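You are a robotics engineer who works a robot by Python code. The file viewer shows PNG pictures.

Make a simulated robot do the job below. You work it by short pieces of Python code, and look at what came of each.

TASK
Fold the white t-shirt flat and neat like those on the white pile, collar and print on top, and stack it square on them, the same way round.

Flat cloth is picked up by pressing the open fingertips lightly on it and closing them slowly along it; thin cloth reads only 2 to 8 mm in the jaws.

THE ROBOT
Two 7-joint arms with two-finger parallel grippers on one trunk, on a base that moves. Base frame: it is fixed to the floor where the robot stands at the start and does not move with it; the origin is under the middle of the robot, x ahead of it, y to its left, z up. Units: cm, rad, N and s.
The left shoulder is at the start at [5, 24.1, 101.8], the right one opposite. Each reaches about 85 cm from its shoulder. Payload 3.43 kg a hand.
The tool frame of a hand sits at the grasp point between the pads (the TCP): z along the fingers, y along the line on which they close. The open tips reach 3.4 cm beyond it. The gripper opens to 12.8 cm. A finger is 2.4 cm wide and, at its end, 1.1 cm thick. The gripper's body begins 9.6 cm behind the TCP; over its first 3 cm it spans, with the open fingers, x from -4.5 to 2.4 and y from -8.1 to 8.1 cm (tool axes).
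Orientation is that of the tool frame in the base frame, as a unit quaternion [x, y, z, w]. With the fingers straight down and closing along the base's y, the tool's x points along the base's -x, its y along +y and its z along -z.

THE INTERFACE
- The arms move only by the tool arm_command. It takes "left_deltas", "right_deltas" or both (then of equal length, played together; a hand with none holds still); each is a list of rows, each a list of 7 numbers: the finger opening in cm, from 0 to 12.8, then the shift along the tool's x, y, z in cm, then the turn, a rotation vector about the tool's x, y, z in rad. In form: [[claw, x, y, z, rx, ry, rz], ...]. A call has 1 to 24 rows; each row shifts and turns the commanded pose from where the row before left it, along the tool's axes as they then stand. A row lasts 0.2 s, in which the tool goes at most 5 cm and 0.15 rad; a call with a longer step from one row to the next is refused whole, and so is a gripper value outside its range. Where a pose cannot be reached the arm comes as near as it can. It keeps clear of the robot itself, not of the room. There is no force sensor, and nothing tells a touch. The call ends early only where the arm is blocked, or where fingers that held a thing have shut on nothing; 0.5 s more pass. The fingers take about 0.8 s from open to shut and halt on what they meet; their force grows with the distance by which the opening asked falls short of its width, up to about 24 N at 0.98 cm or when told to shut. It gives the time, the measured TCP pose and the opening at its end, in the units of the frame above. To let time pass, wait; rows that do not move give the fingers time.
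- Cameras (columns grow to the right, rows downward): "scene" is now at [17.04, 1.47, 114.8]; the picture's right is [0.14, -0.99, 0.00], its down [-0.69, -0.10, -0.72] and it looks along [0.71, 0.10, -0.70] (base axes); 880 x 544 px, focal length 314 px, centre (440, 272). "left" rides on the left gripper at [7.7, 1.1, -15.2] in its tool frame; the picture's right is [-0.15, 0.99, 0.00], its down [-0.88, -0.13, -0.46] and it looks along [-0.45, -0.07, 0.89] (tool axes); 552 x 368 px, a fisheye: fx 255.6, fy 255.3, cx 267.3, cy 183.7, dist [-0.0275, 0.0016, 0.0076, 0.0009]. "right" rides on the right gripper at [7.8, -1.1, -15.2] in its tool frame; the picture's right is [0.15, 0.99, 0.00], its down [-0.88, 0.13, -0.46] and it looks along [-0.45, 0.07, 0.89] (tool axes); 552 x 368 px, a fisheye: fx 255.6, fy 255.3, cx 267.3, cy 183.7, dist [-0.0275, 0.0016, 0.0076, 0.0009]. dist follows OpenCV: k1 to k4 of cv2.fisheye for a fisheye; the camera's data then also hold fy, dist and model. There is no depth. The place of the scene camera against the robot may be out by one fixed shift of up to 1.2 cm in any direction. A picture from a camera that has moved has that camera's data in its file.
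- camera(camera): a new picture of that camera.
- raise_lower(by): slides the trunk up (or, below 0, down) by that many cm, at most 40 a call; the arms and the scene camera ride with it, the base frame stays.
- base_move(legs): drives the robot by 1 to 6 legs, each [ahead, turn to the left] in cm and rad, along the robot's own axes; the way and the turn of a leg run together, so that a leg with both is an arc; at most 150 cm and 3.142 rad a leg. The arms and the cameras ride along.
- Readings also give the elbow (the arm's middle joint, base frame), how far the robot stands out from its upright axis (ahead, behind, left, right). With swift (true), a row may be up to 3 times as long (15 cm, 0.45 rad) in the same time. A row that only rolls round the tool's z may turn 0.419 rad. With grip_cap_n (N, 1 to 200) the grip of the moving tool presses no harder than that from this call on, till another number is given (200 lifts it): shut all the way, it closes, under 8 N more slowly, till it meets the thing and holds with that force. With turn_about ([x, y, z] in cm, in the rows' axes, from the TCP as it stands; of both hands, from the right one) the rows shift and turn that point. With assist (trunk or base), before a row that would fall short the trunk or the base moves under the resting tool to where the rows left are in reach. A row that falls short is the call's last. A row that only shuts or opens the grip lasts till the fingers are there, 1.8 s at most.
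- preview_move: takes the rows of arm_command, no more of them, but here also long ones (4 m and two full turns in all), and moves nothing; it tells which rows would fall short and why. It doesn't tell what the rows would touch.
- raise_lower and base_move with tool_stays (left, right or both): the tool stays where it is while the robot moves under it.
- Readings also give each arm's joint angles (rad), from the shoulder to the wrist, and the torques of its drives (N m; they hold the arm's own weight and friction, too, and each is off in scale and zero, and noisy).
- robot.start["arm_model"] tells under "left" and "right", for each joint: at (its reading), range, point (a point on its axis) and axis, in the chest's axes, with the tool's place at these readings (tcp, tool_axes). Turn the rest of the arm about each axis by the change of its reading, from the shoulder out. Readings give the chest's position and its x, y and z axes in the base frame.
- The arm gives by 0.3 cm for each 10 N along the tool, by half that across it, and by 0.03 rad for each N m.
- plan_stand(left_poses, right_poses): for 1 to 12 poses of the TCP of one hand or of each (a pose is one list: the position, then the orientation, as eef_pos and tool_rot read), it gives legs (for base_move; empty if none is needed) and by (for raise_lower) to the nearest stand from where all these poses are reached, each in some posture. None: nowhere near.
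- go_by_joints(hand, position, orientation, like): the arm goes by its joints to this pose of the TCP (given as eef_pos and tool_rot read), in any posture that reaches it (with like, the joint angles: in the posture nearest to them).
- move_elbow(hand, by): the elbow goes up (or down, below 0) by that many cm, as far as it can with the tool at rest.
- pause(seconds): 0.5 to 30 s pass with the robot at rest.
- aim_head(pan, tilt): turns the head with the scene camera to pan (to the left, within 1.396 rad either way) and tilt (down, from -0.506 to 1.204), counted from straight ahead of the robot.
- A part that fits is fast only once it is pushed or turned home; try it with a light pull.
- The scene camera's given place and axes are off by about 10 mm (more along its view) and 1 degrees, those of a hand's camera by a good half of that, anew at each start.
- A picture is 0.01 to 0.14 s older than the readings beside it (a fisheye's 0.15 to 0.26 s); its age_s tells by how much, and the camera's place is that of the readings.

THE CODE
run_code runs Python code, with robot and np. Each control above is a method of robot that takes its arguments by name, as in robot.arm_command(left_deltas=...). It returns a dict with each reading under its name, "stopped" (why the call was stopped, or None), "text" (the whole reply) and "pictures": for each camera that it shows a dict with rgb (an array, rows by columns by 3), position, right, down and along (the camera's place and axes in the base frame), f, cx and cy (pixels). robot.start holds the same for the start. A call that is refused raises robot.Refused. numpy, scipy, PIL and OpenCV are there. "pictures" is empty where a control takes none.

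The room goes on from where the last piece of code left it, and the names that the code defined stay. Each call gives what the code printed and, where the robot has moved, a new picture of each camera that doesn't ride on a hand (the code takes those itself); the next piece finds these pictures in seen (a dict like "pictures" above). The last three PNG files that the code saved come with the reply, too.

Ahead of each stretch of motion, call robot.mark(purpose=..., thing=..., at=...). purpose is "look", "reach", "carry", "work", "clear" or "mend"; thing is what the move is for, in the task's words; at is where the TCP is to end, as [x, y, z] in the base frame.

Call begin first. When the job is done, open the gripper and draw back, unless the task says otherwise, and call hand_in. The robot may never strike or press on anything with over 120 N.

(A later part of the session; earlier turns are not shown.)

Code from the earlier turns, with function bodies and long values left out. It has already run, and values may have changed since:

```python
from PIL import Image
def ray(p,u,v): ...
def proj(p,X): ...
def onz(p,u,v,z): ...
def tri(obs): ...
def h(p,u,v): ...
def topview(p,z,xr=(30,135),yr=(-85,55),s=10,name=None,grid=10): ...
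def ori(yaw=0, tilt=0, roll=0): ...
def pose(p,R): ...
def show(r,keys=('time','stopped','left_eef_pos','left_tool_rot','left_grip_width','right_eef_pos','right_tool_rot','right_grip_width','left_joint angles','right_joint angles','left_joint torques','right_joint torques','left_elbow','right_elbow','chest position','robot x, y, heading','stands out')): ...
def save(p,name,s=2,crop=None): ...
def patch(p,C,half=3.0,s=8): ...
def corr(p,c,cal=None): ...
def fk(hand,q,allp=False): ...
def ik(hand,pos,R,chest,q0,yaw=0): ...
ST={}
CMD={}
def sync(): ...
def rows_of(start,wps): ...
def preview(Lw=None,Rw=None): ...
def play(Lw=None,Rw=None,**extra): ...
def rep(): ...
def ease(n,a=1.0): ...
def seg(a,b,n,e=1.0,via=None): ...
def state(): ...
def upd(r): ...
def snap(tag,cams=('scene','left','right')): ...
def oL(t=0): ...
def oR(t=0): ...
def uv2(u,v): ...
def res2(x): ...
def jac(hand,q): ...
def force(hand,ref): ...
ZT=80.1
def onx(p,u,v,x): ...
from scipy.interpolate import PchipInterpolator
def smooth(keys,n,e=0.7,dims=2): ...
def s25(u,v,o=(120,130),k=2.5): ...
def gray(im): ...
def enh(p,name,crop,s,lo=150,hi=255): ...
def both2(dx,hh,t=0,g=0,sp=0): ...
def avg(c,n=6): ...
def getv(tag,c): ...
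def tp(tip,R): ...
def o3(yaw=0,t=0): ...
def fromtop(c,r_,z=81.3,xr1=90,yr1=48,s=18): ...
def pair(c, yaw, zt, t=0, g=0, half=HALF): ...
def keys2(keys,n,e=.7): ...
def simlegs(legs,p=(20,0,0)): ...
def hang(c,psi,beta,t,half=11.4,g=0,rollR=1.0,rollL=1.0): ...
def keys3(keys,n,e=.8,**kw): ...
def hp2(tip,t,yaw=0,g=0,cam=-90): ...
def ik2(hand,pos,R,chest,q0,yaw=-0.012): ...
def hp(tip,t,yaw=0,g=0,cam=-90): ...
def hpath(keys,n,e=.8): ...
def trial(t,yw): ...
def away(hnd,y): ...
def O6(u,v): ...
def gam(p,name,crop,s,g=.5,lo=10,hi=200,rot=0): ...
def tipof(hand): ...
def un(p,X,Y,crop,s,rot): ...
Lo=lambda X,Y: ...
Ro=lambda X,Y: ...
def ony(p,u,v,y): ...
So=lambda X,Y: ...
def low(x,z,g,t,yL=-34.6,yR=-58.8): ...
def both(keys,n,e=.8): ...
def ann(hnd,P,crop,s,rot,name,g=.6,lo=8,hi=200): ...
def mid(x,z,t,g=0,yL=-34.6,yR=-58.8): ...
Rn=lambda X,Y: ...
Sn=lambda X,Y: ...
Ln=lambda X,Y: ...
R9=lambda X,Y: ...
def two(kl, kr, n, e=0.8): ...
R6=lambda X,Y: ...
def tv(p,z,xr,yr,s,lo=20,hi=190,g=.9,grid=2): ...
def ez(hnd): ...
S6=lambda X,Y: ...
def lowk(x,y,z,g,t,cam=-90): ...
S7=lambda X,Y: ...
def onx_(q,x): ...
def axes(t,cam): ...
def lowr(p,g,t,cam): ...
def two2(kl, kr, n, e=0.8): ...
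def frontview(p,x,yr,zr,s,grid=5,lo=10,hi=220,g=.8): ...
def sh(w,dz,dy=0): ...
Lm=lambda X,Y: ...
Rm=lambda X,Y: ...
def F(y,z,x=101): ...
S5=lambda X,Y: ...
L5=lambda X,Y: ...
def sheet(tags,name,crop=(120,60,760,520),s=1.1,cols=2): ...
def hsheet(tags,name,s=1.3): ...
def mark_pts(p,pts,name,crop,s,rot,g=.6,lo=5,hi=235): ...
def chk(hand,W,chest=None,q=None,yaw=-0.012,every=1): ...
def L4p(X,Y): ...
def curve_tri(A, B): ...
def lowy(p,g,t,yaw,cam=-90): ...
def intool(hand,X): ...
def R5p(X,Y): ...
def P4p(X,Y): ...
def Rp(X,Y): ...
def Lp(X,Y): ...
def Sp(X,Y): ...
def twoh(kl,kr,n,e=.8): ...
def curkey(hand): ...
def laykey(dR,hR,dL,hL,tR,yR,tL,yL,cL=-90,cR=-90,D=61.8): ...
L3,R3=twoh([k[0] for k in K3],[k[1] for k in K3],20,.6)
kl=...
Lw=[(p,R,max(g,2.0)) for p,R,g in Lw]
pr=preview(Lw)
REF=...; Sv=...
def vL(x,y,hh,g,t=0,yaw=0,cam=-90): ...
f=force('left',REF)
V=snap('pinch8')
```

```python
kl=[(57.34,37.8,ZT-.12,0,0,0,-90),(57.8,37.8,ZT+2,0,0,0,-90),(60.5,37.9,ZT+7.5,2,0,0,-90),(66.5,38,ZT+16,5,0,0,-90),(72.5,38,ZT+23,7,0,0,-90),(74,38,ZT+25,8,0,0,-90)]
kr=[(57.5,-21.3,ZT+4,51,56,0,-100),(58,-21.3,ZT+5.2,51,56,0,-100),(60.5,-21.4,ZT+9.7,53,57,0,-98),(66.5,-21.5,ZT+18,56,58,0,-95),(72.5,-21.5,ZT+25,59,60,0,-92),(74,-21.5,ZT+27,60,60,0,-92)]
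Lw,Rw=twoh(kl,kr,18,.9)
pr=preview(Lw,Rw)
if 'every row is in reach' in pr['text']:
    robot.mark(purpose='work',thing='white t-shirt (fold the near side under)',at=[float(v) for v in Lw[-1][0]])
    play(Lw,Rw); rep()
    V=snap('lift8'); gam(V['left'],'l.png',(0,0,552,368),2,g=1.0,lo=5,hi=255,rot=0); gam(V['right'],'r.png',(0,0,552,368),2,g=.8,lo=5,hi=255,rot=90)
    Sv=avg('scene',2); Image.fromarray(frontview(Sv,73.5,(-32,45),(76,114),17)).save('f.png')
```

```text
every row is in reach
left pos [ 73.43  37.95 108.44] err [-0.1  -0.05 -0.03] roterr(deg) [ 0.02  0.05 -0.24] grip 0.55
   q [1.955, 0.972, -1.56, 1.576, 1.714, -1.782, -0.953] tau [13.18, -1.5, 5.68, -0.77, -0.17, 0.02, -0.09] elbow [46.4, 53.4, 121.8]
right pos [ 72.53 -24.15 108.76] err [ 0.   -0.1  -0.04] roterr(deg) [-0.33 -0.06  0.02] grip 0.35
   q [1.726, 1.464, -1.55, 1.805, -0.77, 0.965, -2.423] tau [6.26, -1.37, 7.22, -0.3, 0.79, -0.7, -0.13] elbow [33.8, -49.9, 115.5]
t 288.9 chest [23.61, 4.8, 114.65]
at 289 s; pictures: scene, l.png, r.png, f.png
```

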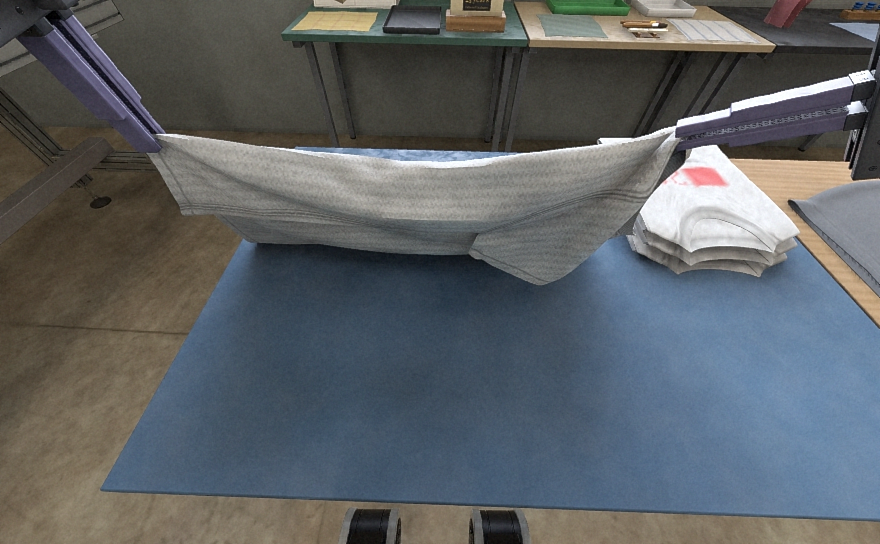

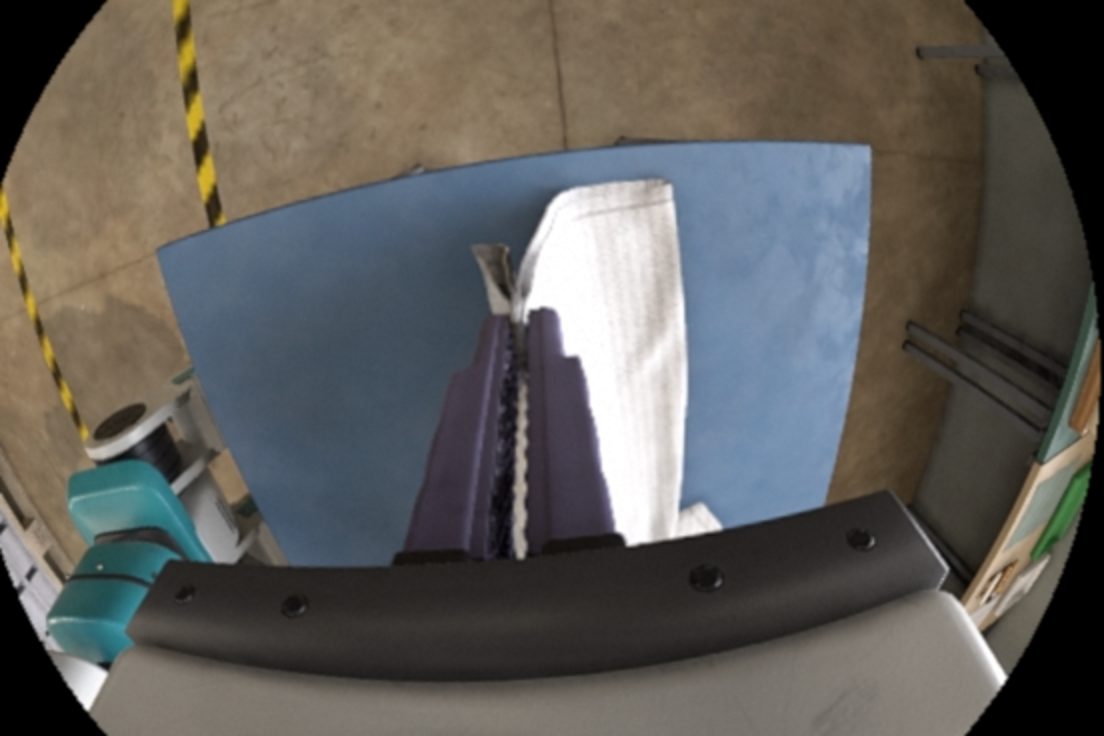

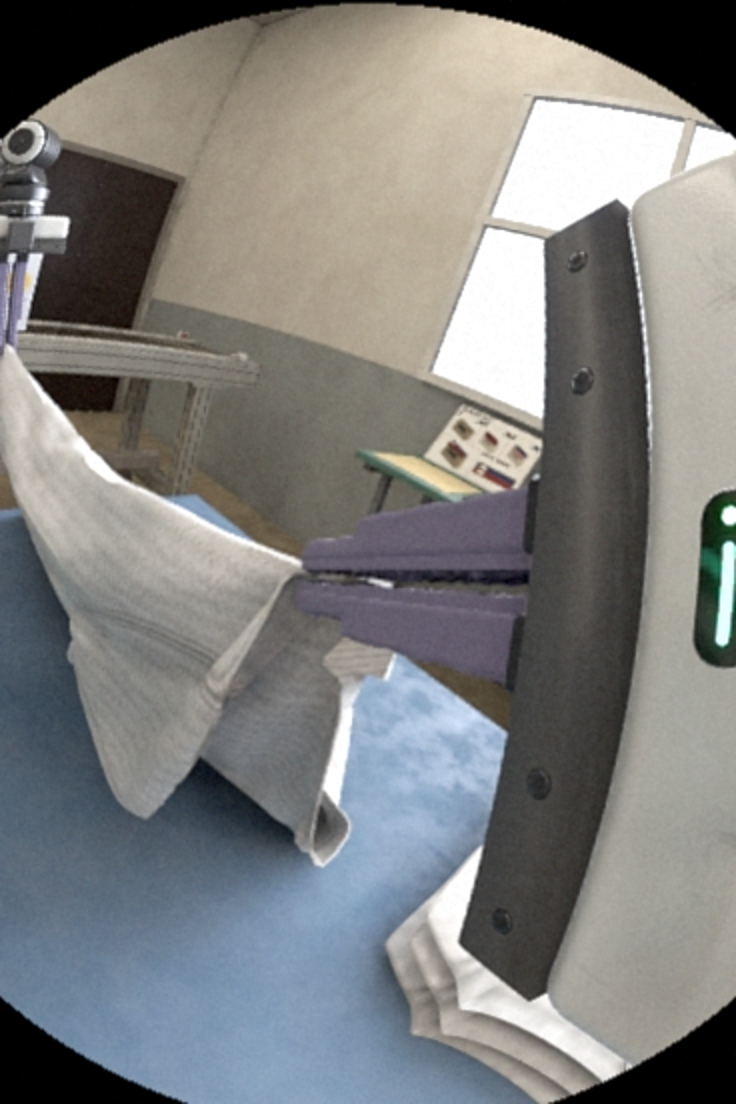

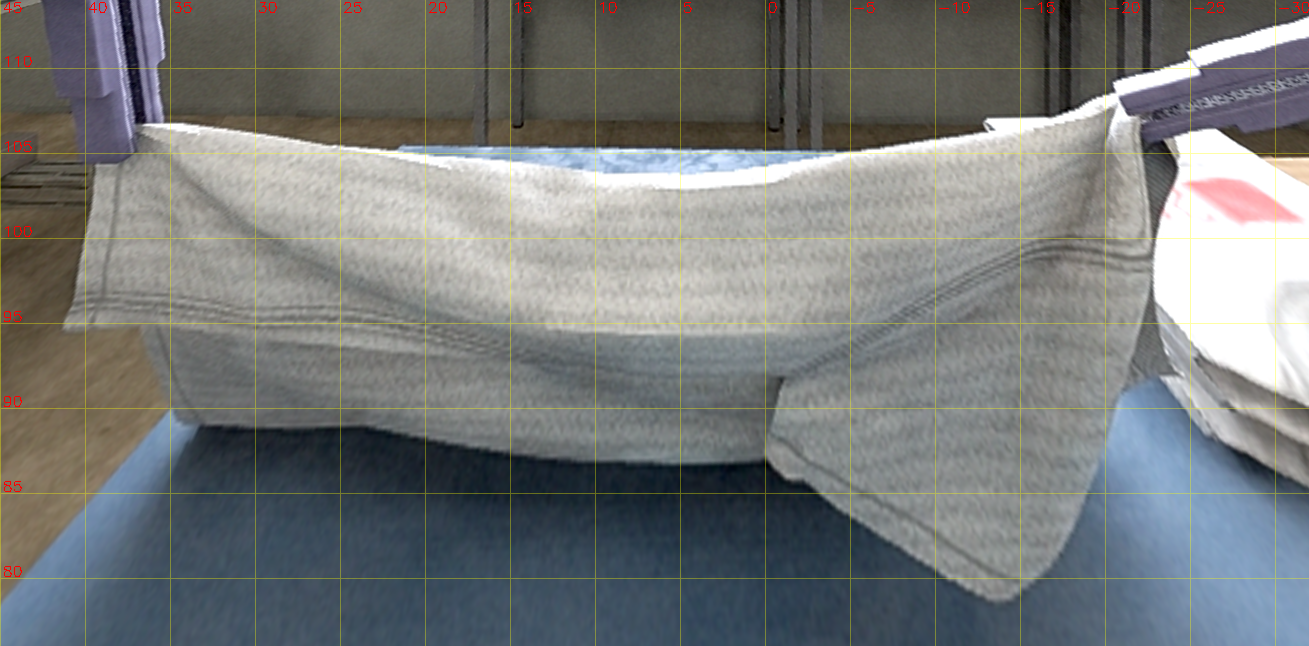

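```python
Rv=corr(V['right'],'right')
print('sleeve tip',tri([(Sv,541,285),un(Rv,143,818,(0,0,552,368),2,90)]))
Lw,Rw=twoh([kl[-1],(74.3,38.3,ZT+25.6,8,0,0,-90)],[kr[-1],(74.3,-22.4,ZT+27.6,60,60,0,-92)],4,.8)
play(Lw,Rw); rep()
V=snap('lift8b'); gam(V['right'],'r.png',(0,0,552,368),2,g=.8,lo=5,hi=255,rot=90)
Sv=avg('scene',2); Image.fromarray(frontview(Sv,73.5,(-32,45),(76,114),17)).save('f.png')
```

```text
sleeve tip (array([ 72.32, -13.27,  80.49]), [0.14, 0.14])
left pos [ 73.78  38.3  109.01] err [-0.05  0.   -0.06] roterr(deg) [ 0.02  0.05 -0.24] grip 0.55
   q [1.96, 0.962, -1.555, 1.546, 1.712, -1.794, -0.972] tau [13.87, -1.86, 5.3, -0.71, -0.26, 0.03, -0.04] elbow [46.5, 53.2, 122.0]
right pos [ 72.86 -25.02 109.41] err [ 0.03 -0.07  0.01] roterr(deg) [-0.18 -0.1   0.01] grip 0.35
   q [1.731, 1.457, -1.538, 1.768, -0.759, 1.0, -2.433] tau [6.55, -1.14, 7.43, -0.31, 0.7, -0.59, -0.16] elbow [34.0, -49.9, 115.6]
t 290.5 chest [23.62, 4.8, 114.65]
at 291 s; pictures: scene, r.png, f.png
```

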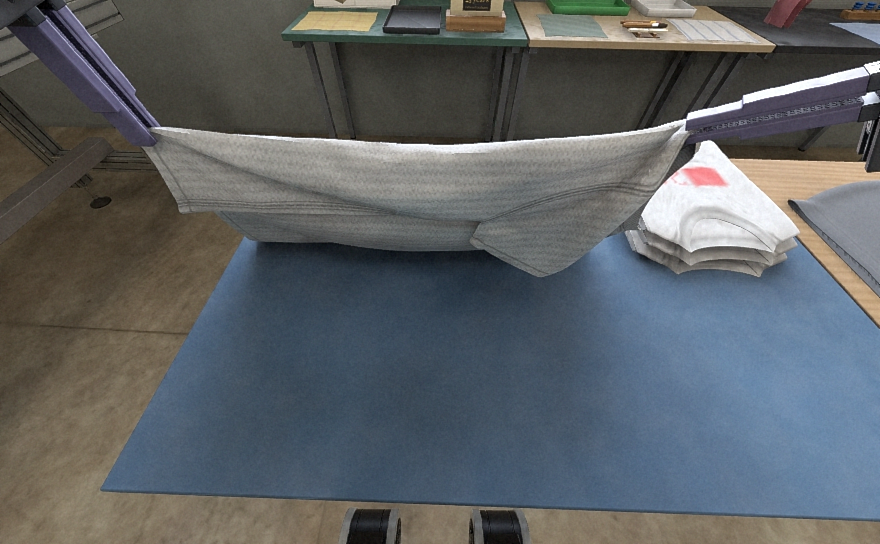

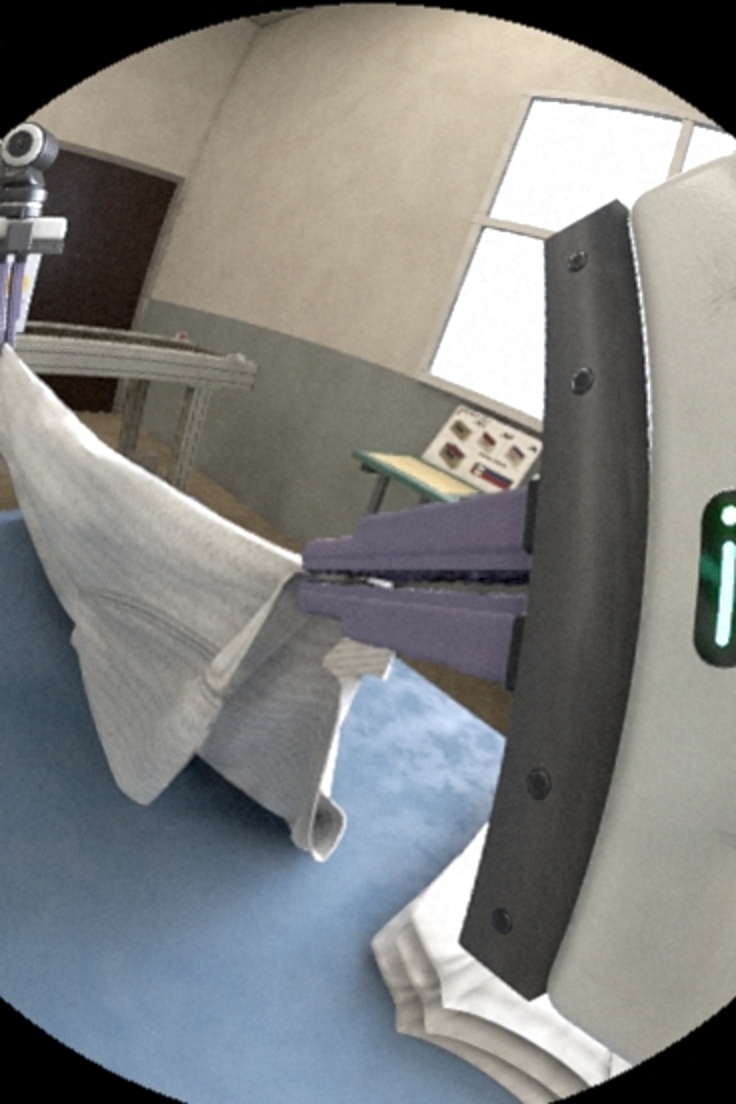

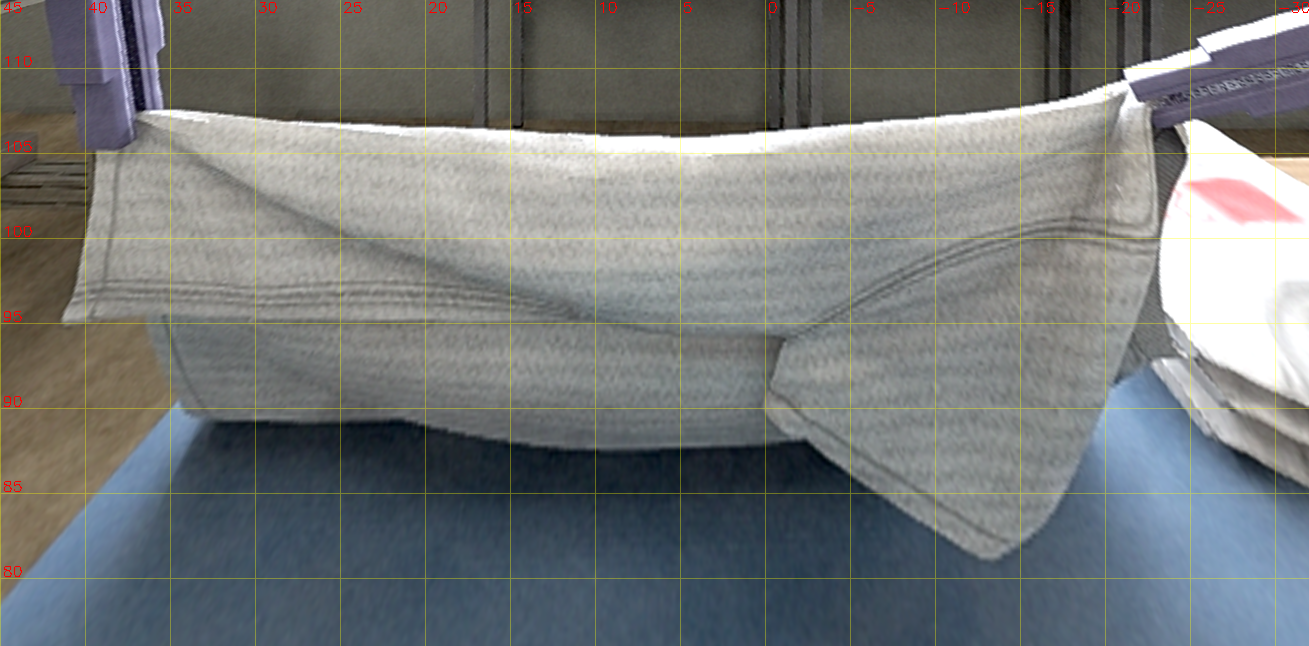

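```python
path=[(74.3,27.6),(74.6,26.2),(73.4,25.2),(70,23.9),(65,19.8),(59,13.5),(54,8),(50.8,4),(49.3,2.3)]
n_=len(path)
kl=[(x,y,ZT+hh-dh,t,yw,0,-90-yw) for (x,hh),y,dh,t,yw in zip(path,[38.3,38.4,38.5,38.6,38.6,38.6,38.6,38.5,38.4],[2,2,2,2,2,1.9,1.7,1.4,1.1],[8,8,8,8,9,10,11,12,13],[0,0,0,-3,-10,-22,-35,-45,-50])]
kr=[(x,y,ZT+hh,t,yw,0,c) for (x,hh),y,t,yw,c in zip(path,[-22.4,-22.5,-22.6,-22.6,-22.6,-22.6,-22.6,-22.6,-22.5],[60,60,60,59,57,55,53,51,50],[60,60,60,60,59,58,57,56,55],[-92,-92,-92,-93,-95,-97,-99,-100,-100])]
Lw,Rw=twoh(kl,kr,24,.7)
chk('left',Lw,yaw=0,every=8);chk('right',Rw,yaw=0,every=8)
pr=preview(Lw,Rw)
if 'every row is in reach' in pr['text']:
    robot.mark(purpose='work',thing='white t-shirt (fold the near side under)',at=[float(v) for v in Lw[-1][0]])
    play(Lw,Rw); rep()
    V=snap('lay8'); gam(V['left'],'l.png',(0,0,552,368),2,g=1.2,lo=5,hi=255,rot=0); gam(V['right'],'r.png',(100,0,450,300),3,g=.9,lo=5,hi=255,rot=90)
    Sv=avg('scene',3); topview(Sv,80.8,name='top.png',xr=(38,104),yr=(-36,48),s=16,grid=5);
```

```text
0 [ 74.5  38.3 105. ] [ 2.04  0.96 -1.7   1.55  1.76 -1.72 -0.98] err 0.0 elbow [ 46.  53. 123.]
8 [65.3 38.6 98.2] [ 2.01  1.28 -1.73  2.03  1.72 -1.62 -0.82] err 0.0 elbow [ 38.  58. 119.]
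16 [54.5 38.6 86.9] [ 1.85  1.71 -1.88  2.43  1.49 -1.39 -0.84] err 0.0 elbow [ 27.  60. 113.]
23 [49.3 38.4 81.3] [ 1.72  1.91 -2.03  2.5   1.35 -1.21 -0.96] err 0.01 elbow [ 20.  59. 112.]
0 [ 74.5 -22.4 107. ] [ 1.72  1.46 -1.55  1.76 -0.75  0.99 -2.45] err 0.0 elbow [ 34. -50. 116.]
8 [ 65.3 -22.6 100.2] [ 1.64  1.76 -1.62  2.1  -0.81  0.88 -2.46] err 0.0 elbow [ 25. -50. 114.]
16 [ 54.5 -22.6  88.7] [ 1.5   2.08 -1.93  2.34 -0.9   0.69 -2.7 ] err 0.0 elbow [ 15. -47. 115.]
23 [ 49.3 -22.5  82.4] [ 1.66  2.26 -2.27  2.37 -1.17  0.69 -2.71] err 0.0 elbow [ 10. -44. 112.]
every row is in reach
left pos [48.7  39.   84.66] err [-0.11  0.01  0.05] roterr(deg) [ 0.15 -0.02 -0.15] grip 0.6
   q [1.581, 1.895, -1.909, 2.505, 1.358, -1.161, -0.955] tau [1.33, 0.86, 3.06, 1.79, -0.05, 0.17, -0.05] elbow [20.5, 58.9, 113.9]
right pos [ 47.87 -24.74  84.56] err [ 0.06 -0.11 -0.03] roterr(deg) [ 0.27 -0.09  0.35] grip 0.35
   q [1.473, 2.168, -2.183, 2.365, -1.007, 0.567, -2.838] tau [-3.08, 0.58, 4.52, 2.68, 0.42, 0.03, -0.07] elbow [12.5, -45.9, 115.1]
t 296.8 chest [23.61, 4.8, 114.63]
at 297 s; pictures: scene, l.png, r.png, top.png
```

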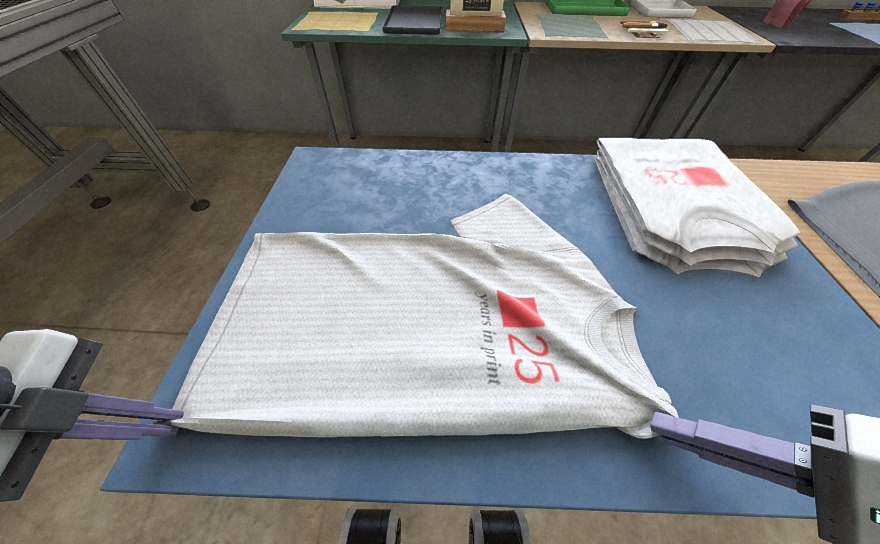

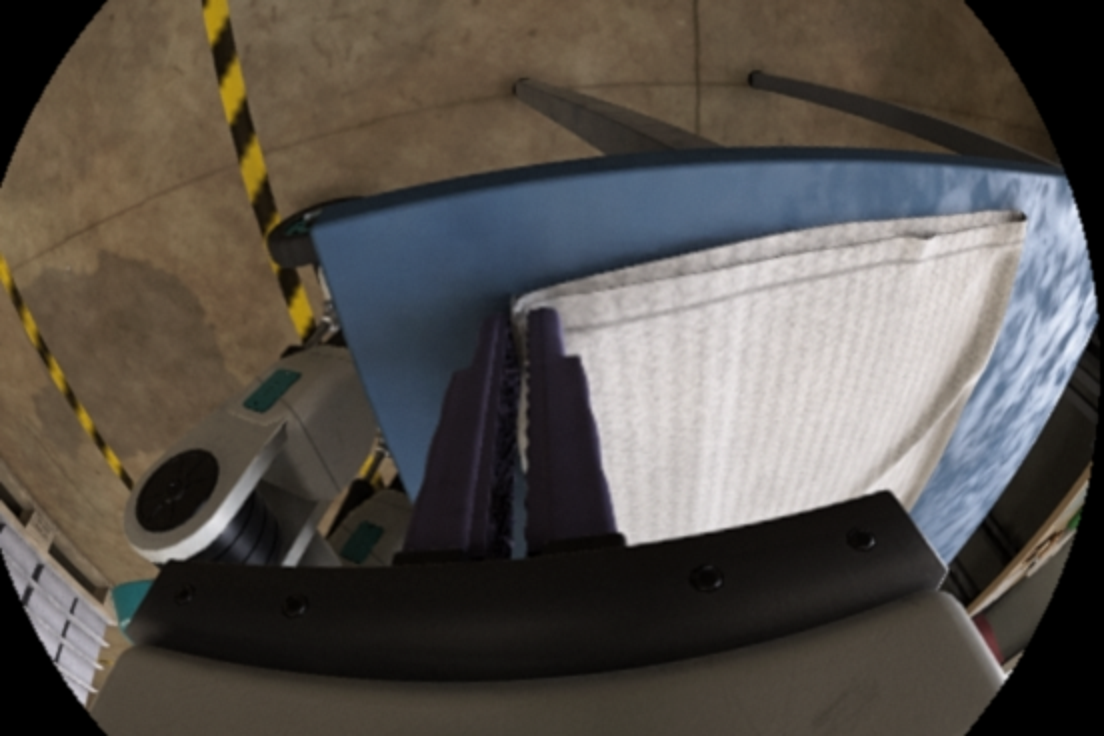

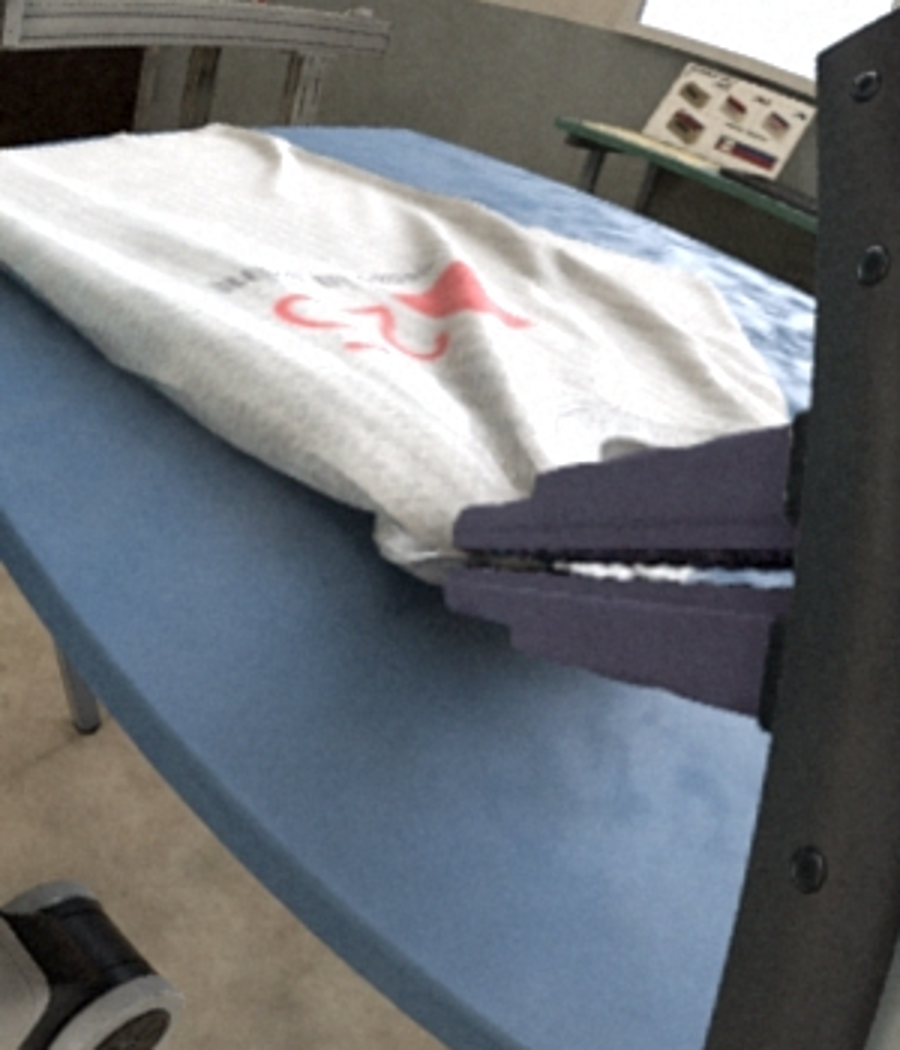

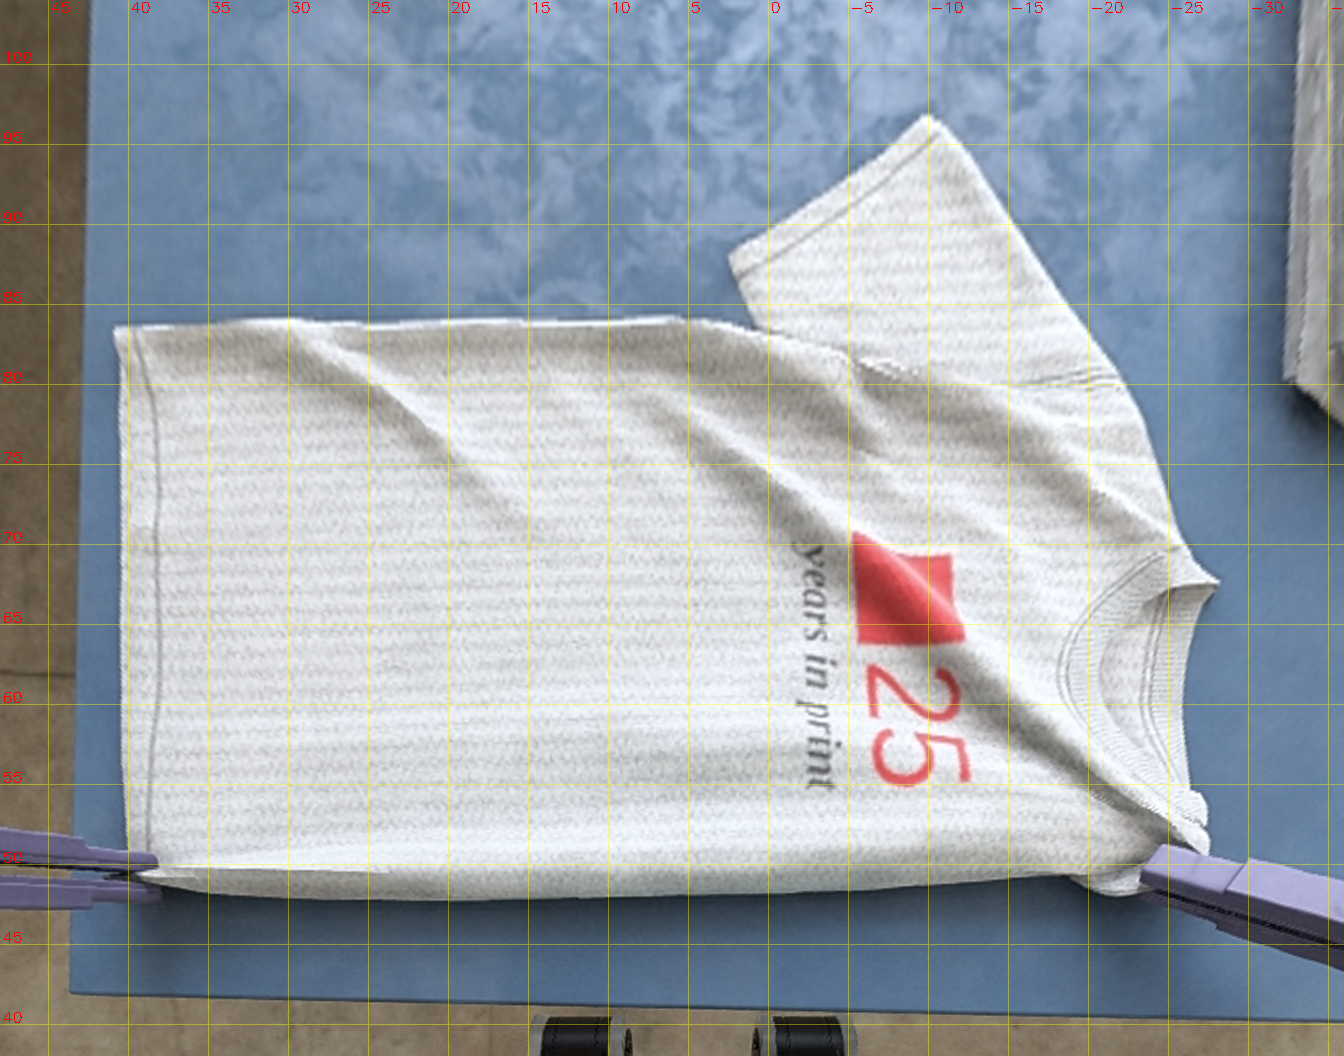

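```python
a=topview(getv('hover2','scene'),81.0,xr=(42,92),yr=(-36,46),s=14,grid=5)
b=topview(getv('pinch3','scene'),81.0,xr=(42,82),yr=(-36,46),s=14,grid=5)
Image.fromarray(np.vstack([a,b])).save('a.png')
Sv=avg('scene',4); Image.fromarray(tv(Sv,81.3,(42,100),(-34,46),17,lo=90,hi=255,g=1.3,grid=5)).save('top.png')
```

```text
at 297 s; pictures: a.png, top.png
```

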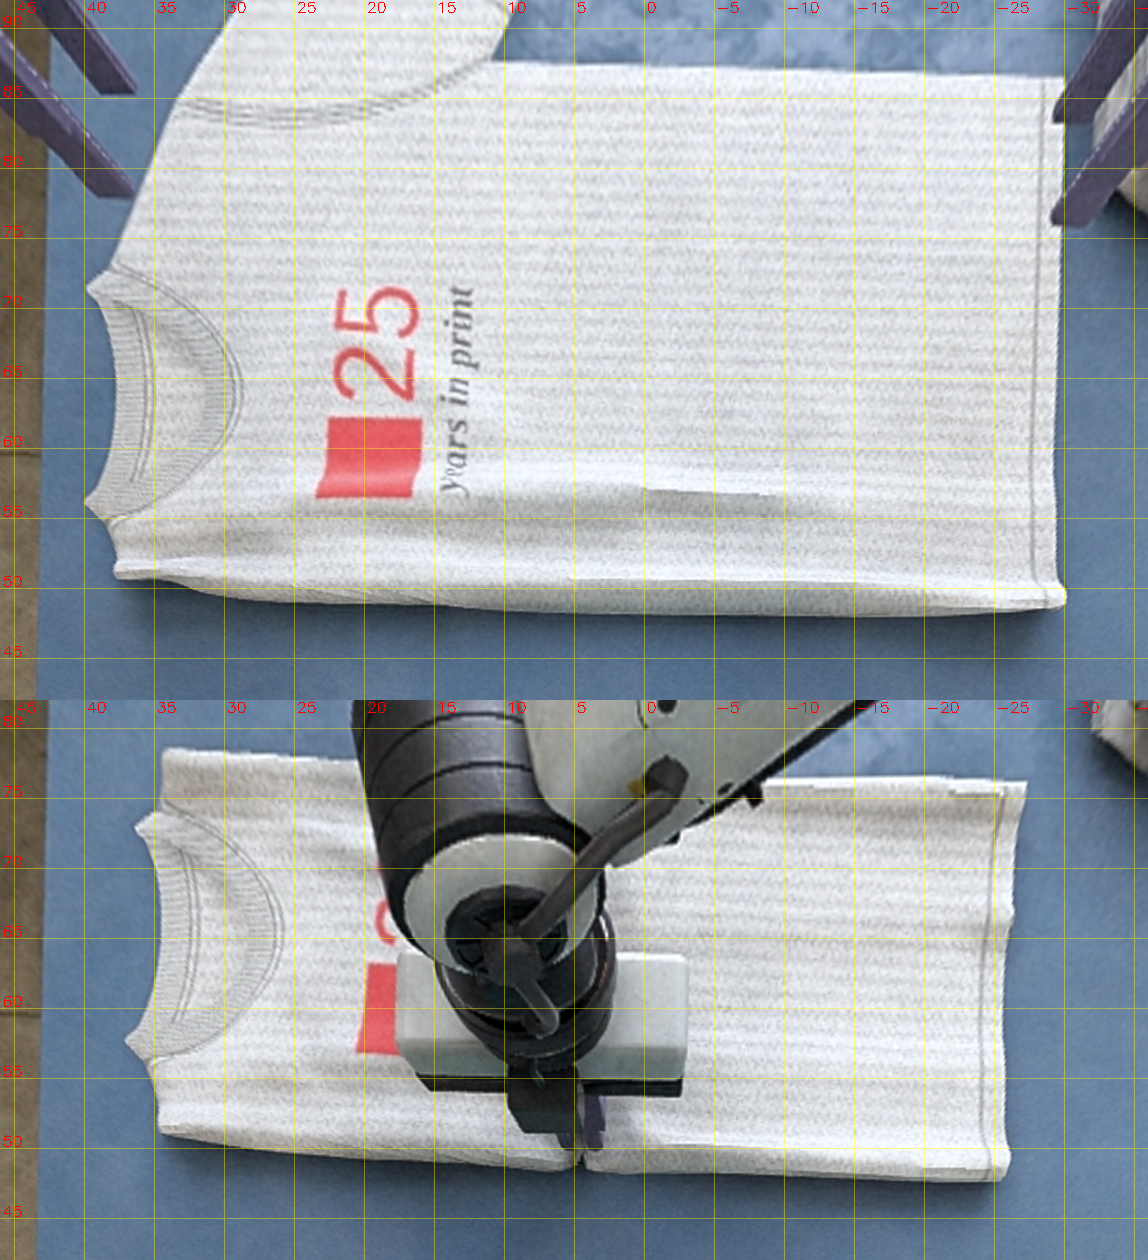

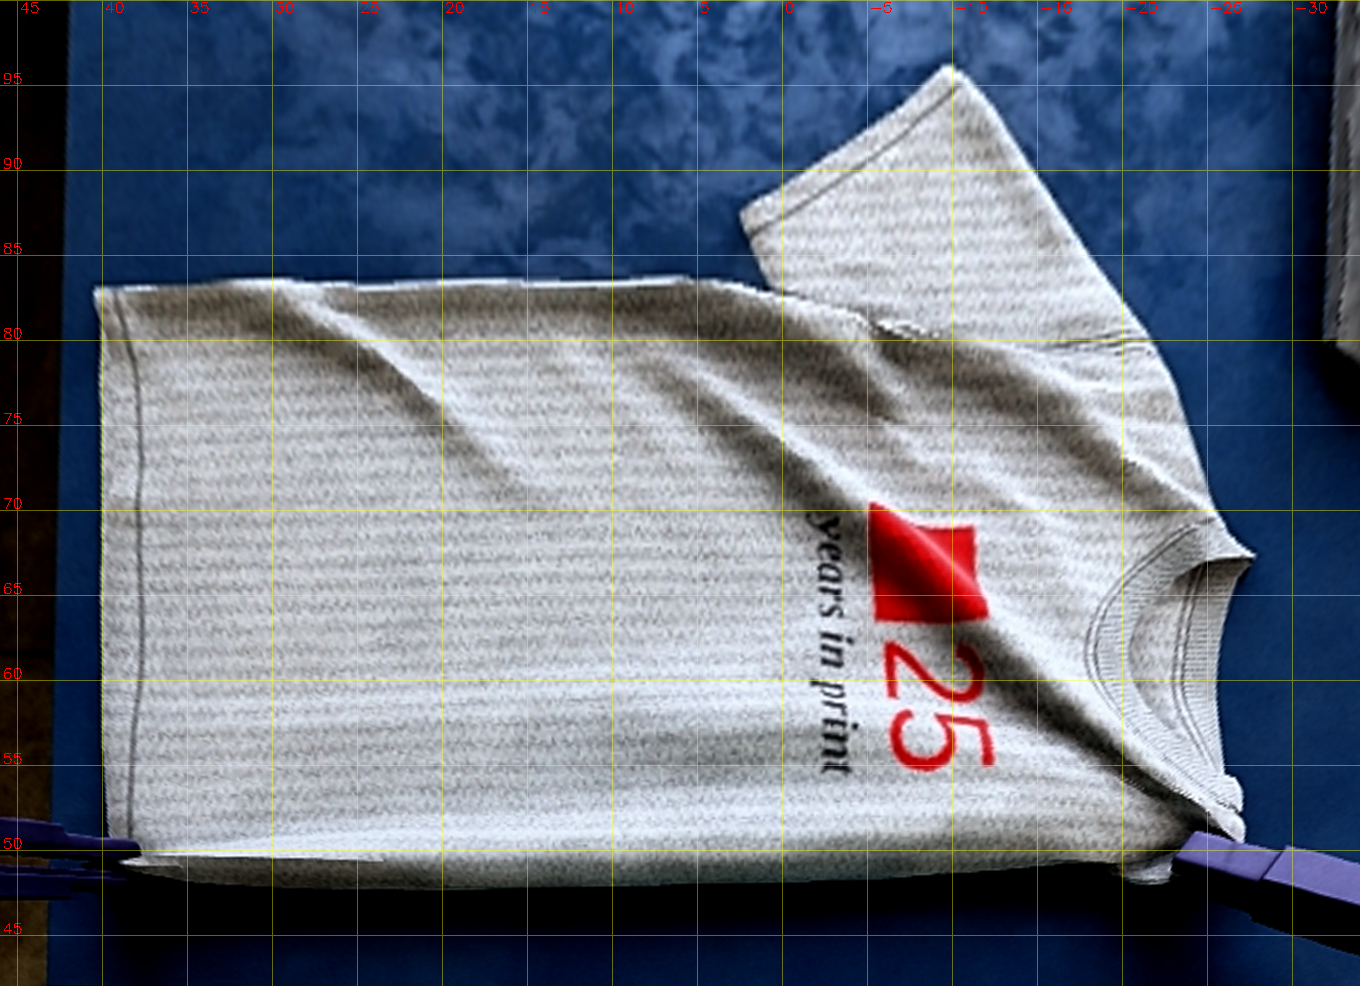

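```python
fR=CMD['right'][1].apply([0,0,1]); uR=CMD['right'][1].apply([0,1,0]); uR=uR if uR[2]>0 else -uR
t0=np.array([49.3,-22.5,ZT+2.3])
r1=t0+uR*0.7; r2=t0+uR*0.9-np.array([fR[0],fR[1],0])/np.hypot(*fR[:2])*4.2+[0,0,.3]
kr_a=[(*t0,50,55,1.2,-100),(*r1,50,55,2.2,-100)]
kl_a=[(49.3,38.2,ZT+1.0,13,-50,1.4,-40),(49.3,38.2,ZT+1.0,13,-50,2.6,-40)]
La,Ra=twoh(kl_a,kr_a,3,0)
kl=[kl_a[-1],(49.0,38.6,ZT+3.6,11,-50,2.8,-40),(51,39,ZT+7,7,-50,3.6,-40),(62,38.6,ZT+8,2,-50,5,-40),(72,38,ZT+4.5,0,-50,5.5,-40),(73.5,37.8,ZT+2.5,0,-50,5.5,-40)]
kr=[kr_a[-1],(*r2,50,55,2.4,-100),(48.5,-27.5,ZT+7,42,50,3.4,-102),(60,-26,ZT+9,20,35,5,-107),(71.5,-23.8,ZT+5,3,22,5.5,-110),(73,-23.0,ZT+3,0,20,5.5,-110)]
Lb,Rb=twoh(kl,kr,21,.7)
chk('left',La+Lb,yaw=0,every=8);chk('right',Ra+Rb,yaw=0,every=8)
pr=preview(La+Lb,Ra+Rb)
if 'every row is in reach' in pr['text']:
    robot.mark(purpose='reach',thing='white t-shirt (far fold line at hem and shoulder)',at=[73.5,37.8,86])
    play(La+Lb,Ra+Rb); rep()
    V=snap('hover9'); gam(V['left'],'l.png',(60,0,500,300),2.5,g=1.3,lo=5,hi=255,rot=0); gam(V['right'],'r.png',(60,0,500,300),2.5,g=1.3,lo=5,hi=255,rot=0)
    Sv=avg('scene',4); Image.fromarray(tv(Sv,81.0,(42,100),(-34,46),17,lo=60,hi=255,g=1.2,grid=5)).save('top.png')
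```

```text
0 [49.3 38.2 81.1] [ 1.58  1.88 -1.92  2.5   1.35 -1.15 -0.94] err 0.01 elbow [ 21.  59. 114.]
8 [50.9 39.  87.1] [ 1.47  1.75 -1.51  2.47  1.57 -1.41 -0.85] err 0.01 elbow [ 25.  60. 115.]
16 [66.2 38.4 87.4] [ 1.5   1.19 -1.49  1.91  1.55 -1.58 -0.85] err 0.0 elbow [ 42.  57. 114.]
23 [73.5 37.8 82.6] [ 1.43  0.96 -1.54  1.57  1.49 -1.49 -0.96] err 0.0 elbow [ 48.  53. 112.]
0 [ 49.4 -22.4  82.6] [ 1.6   2.23 -2.24  2.38 -1.14  0.65 -2.72] err 0.0 elbow [ 11. -45. 113.]
8 [ 48.5 -27.5  87.1] [ 1.27  2.32 -1.78  2.44 -1.01  0.7  -2.58] err 0.01 elbow [ 10. -43. 120.]
16 [ 64.9 -25.3  88.3] [ 1.14  1.3  -1.09  2.16 -1.7   1.47 -0.94] err 0.0 elbow [ 38. -49. 111.]
23 [ 73.  -23.   83.1] [ 1.21  0.85 -1.21  1.63 -1.8   1.67 -0.85] err 0.0 elbow [ 49. -41. 108.]
left hand would fall short: row 6 (row 6: joint 4 at its end (1 is at the shoulder); short by 1.0 cm and 0.017 rad; another posture of the arm reaches the last pose; with assist the robot looks for a place from which the rows are in reach)
at 297 s; pictures: scene
```

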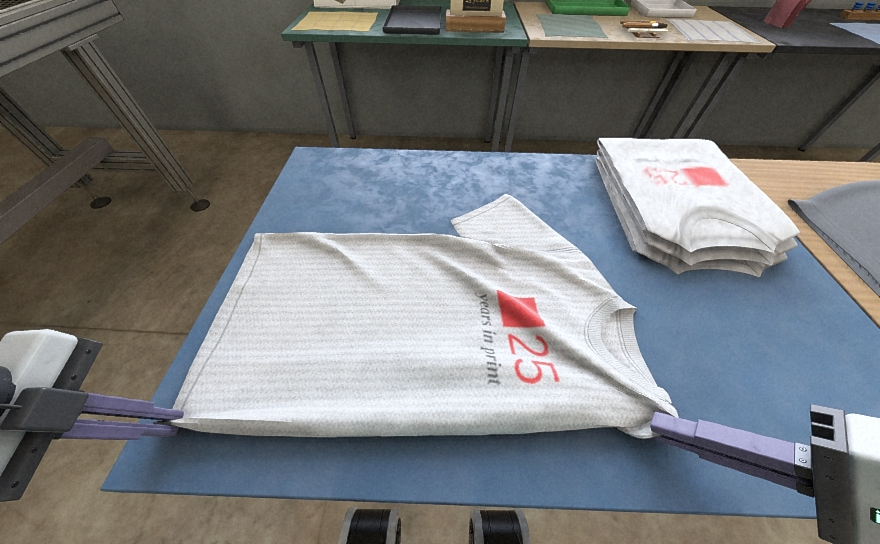

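```python
kl=[kl_a[-1],(49.1,39.2,ZT+3.6,11,-80,2.8,-10),(51.5,39.8,ZT+7,8,-90,3.6,0),(62,38.6,ZT+8,2,-90,5,0),(72,38,ZT+4.5,0,-90,5.5,0),(73.5,37.8,ZT+2.5,0,-90,5.5,0)]
def twoh2(kl,kr,n,e=.8):
    kl=np.array(kl,float);kr=np.array(kr,float); K=np.hstack([kl,kr]); w=np.array([.7,.7,.7,.2,0,0,0, .7,.7,.7,.2,.1,0,.05])
    d=np.r_[0,np.cumsum(np.linalg.norm(np.diff(K*w,axis=0),axis=1))]
    P_=PchipInterpolator(d/d[-1],K)(np.minimum(ease(n,e),1))
    return [hp(k[0:3],k[3],k[4],k[5],k[6]) for k in P_],[hp(k[7:10],k[10],k[11],k[12],k[13]) for k in P_]
Lb,Rb=twoh2(kl,kr,21,.7)
pr=preview(La+Lb,Ra+Rb)
if 'every row is in reach' in pr['text']:
    robot.mark(purpose='reach',thing='white t-shirt (far fold line at hem and shoulder)',at=[73.5,37.8,86])
    play(La+Lb,Ra+Rb); rep()
    V=snap('hover9'); gam(V['left'],'l.png',(60,0,500,300),2.5,g=1.3,lo=5,hi=255,rot=0); gam(V['right'],'r.png',(60,0,500,300),2.5,g=1.3,lo=5,hi=255,rot=0)
    Sv=avg('scene',4); Image.fromarray(tv(Sv,81.0,(42,100),(-34,46),17,lo=60,hi=255,g=1.2,grid=5)).save('top.png')
```

```text
every row is in reach
left pos [73.39 37.81 86.01] err [-0.11  0.01  0.01] roterr(deg) [-0.    0.16 -0.16] grip 5.61
   q [1.569, 0.96, -1.726, 1.571, 1.571, -1.417, -0.963] tau [13.6, 0.6, 5.52, -0.07, -0.05, 0.04, -0.12] elbow [48.0, 53.2, 114.3]
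right pos [ 73.01 -23.11  86.47] err [ 0.01 -0.11 -0.03] roterr(deg) [-0.16  0.    0.16] grip 5.45
   q [1.185, 0.841, -1.171, 1.628, -1.822, 1.691, -0.855] tau [10.74, 2.14, 6.58, 1.83, 0.05, -0.03, -0.08] elbow [49.3, -41.2, 107.1]
t 302.2 chest [23.61, 4.8, 114.63]
at 302 s; pictures: scene, l.png, r.png, top.png
```

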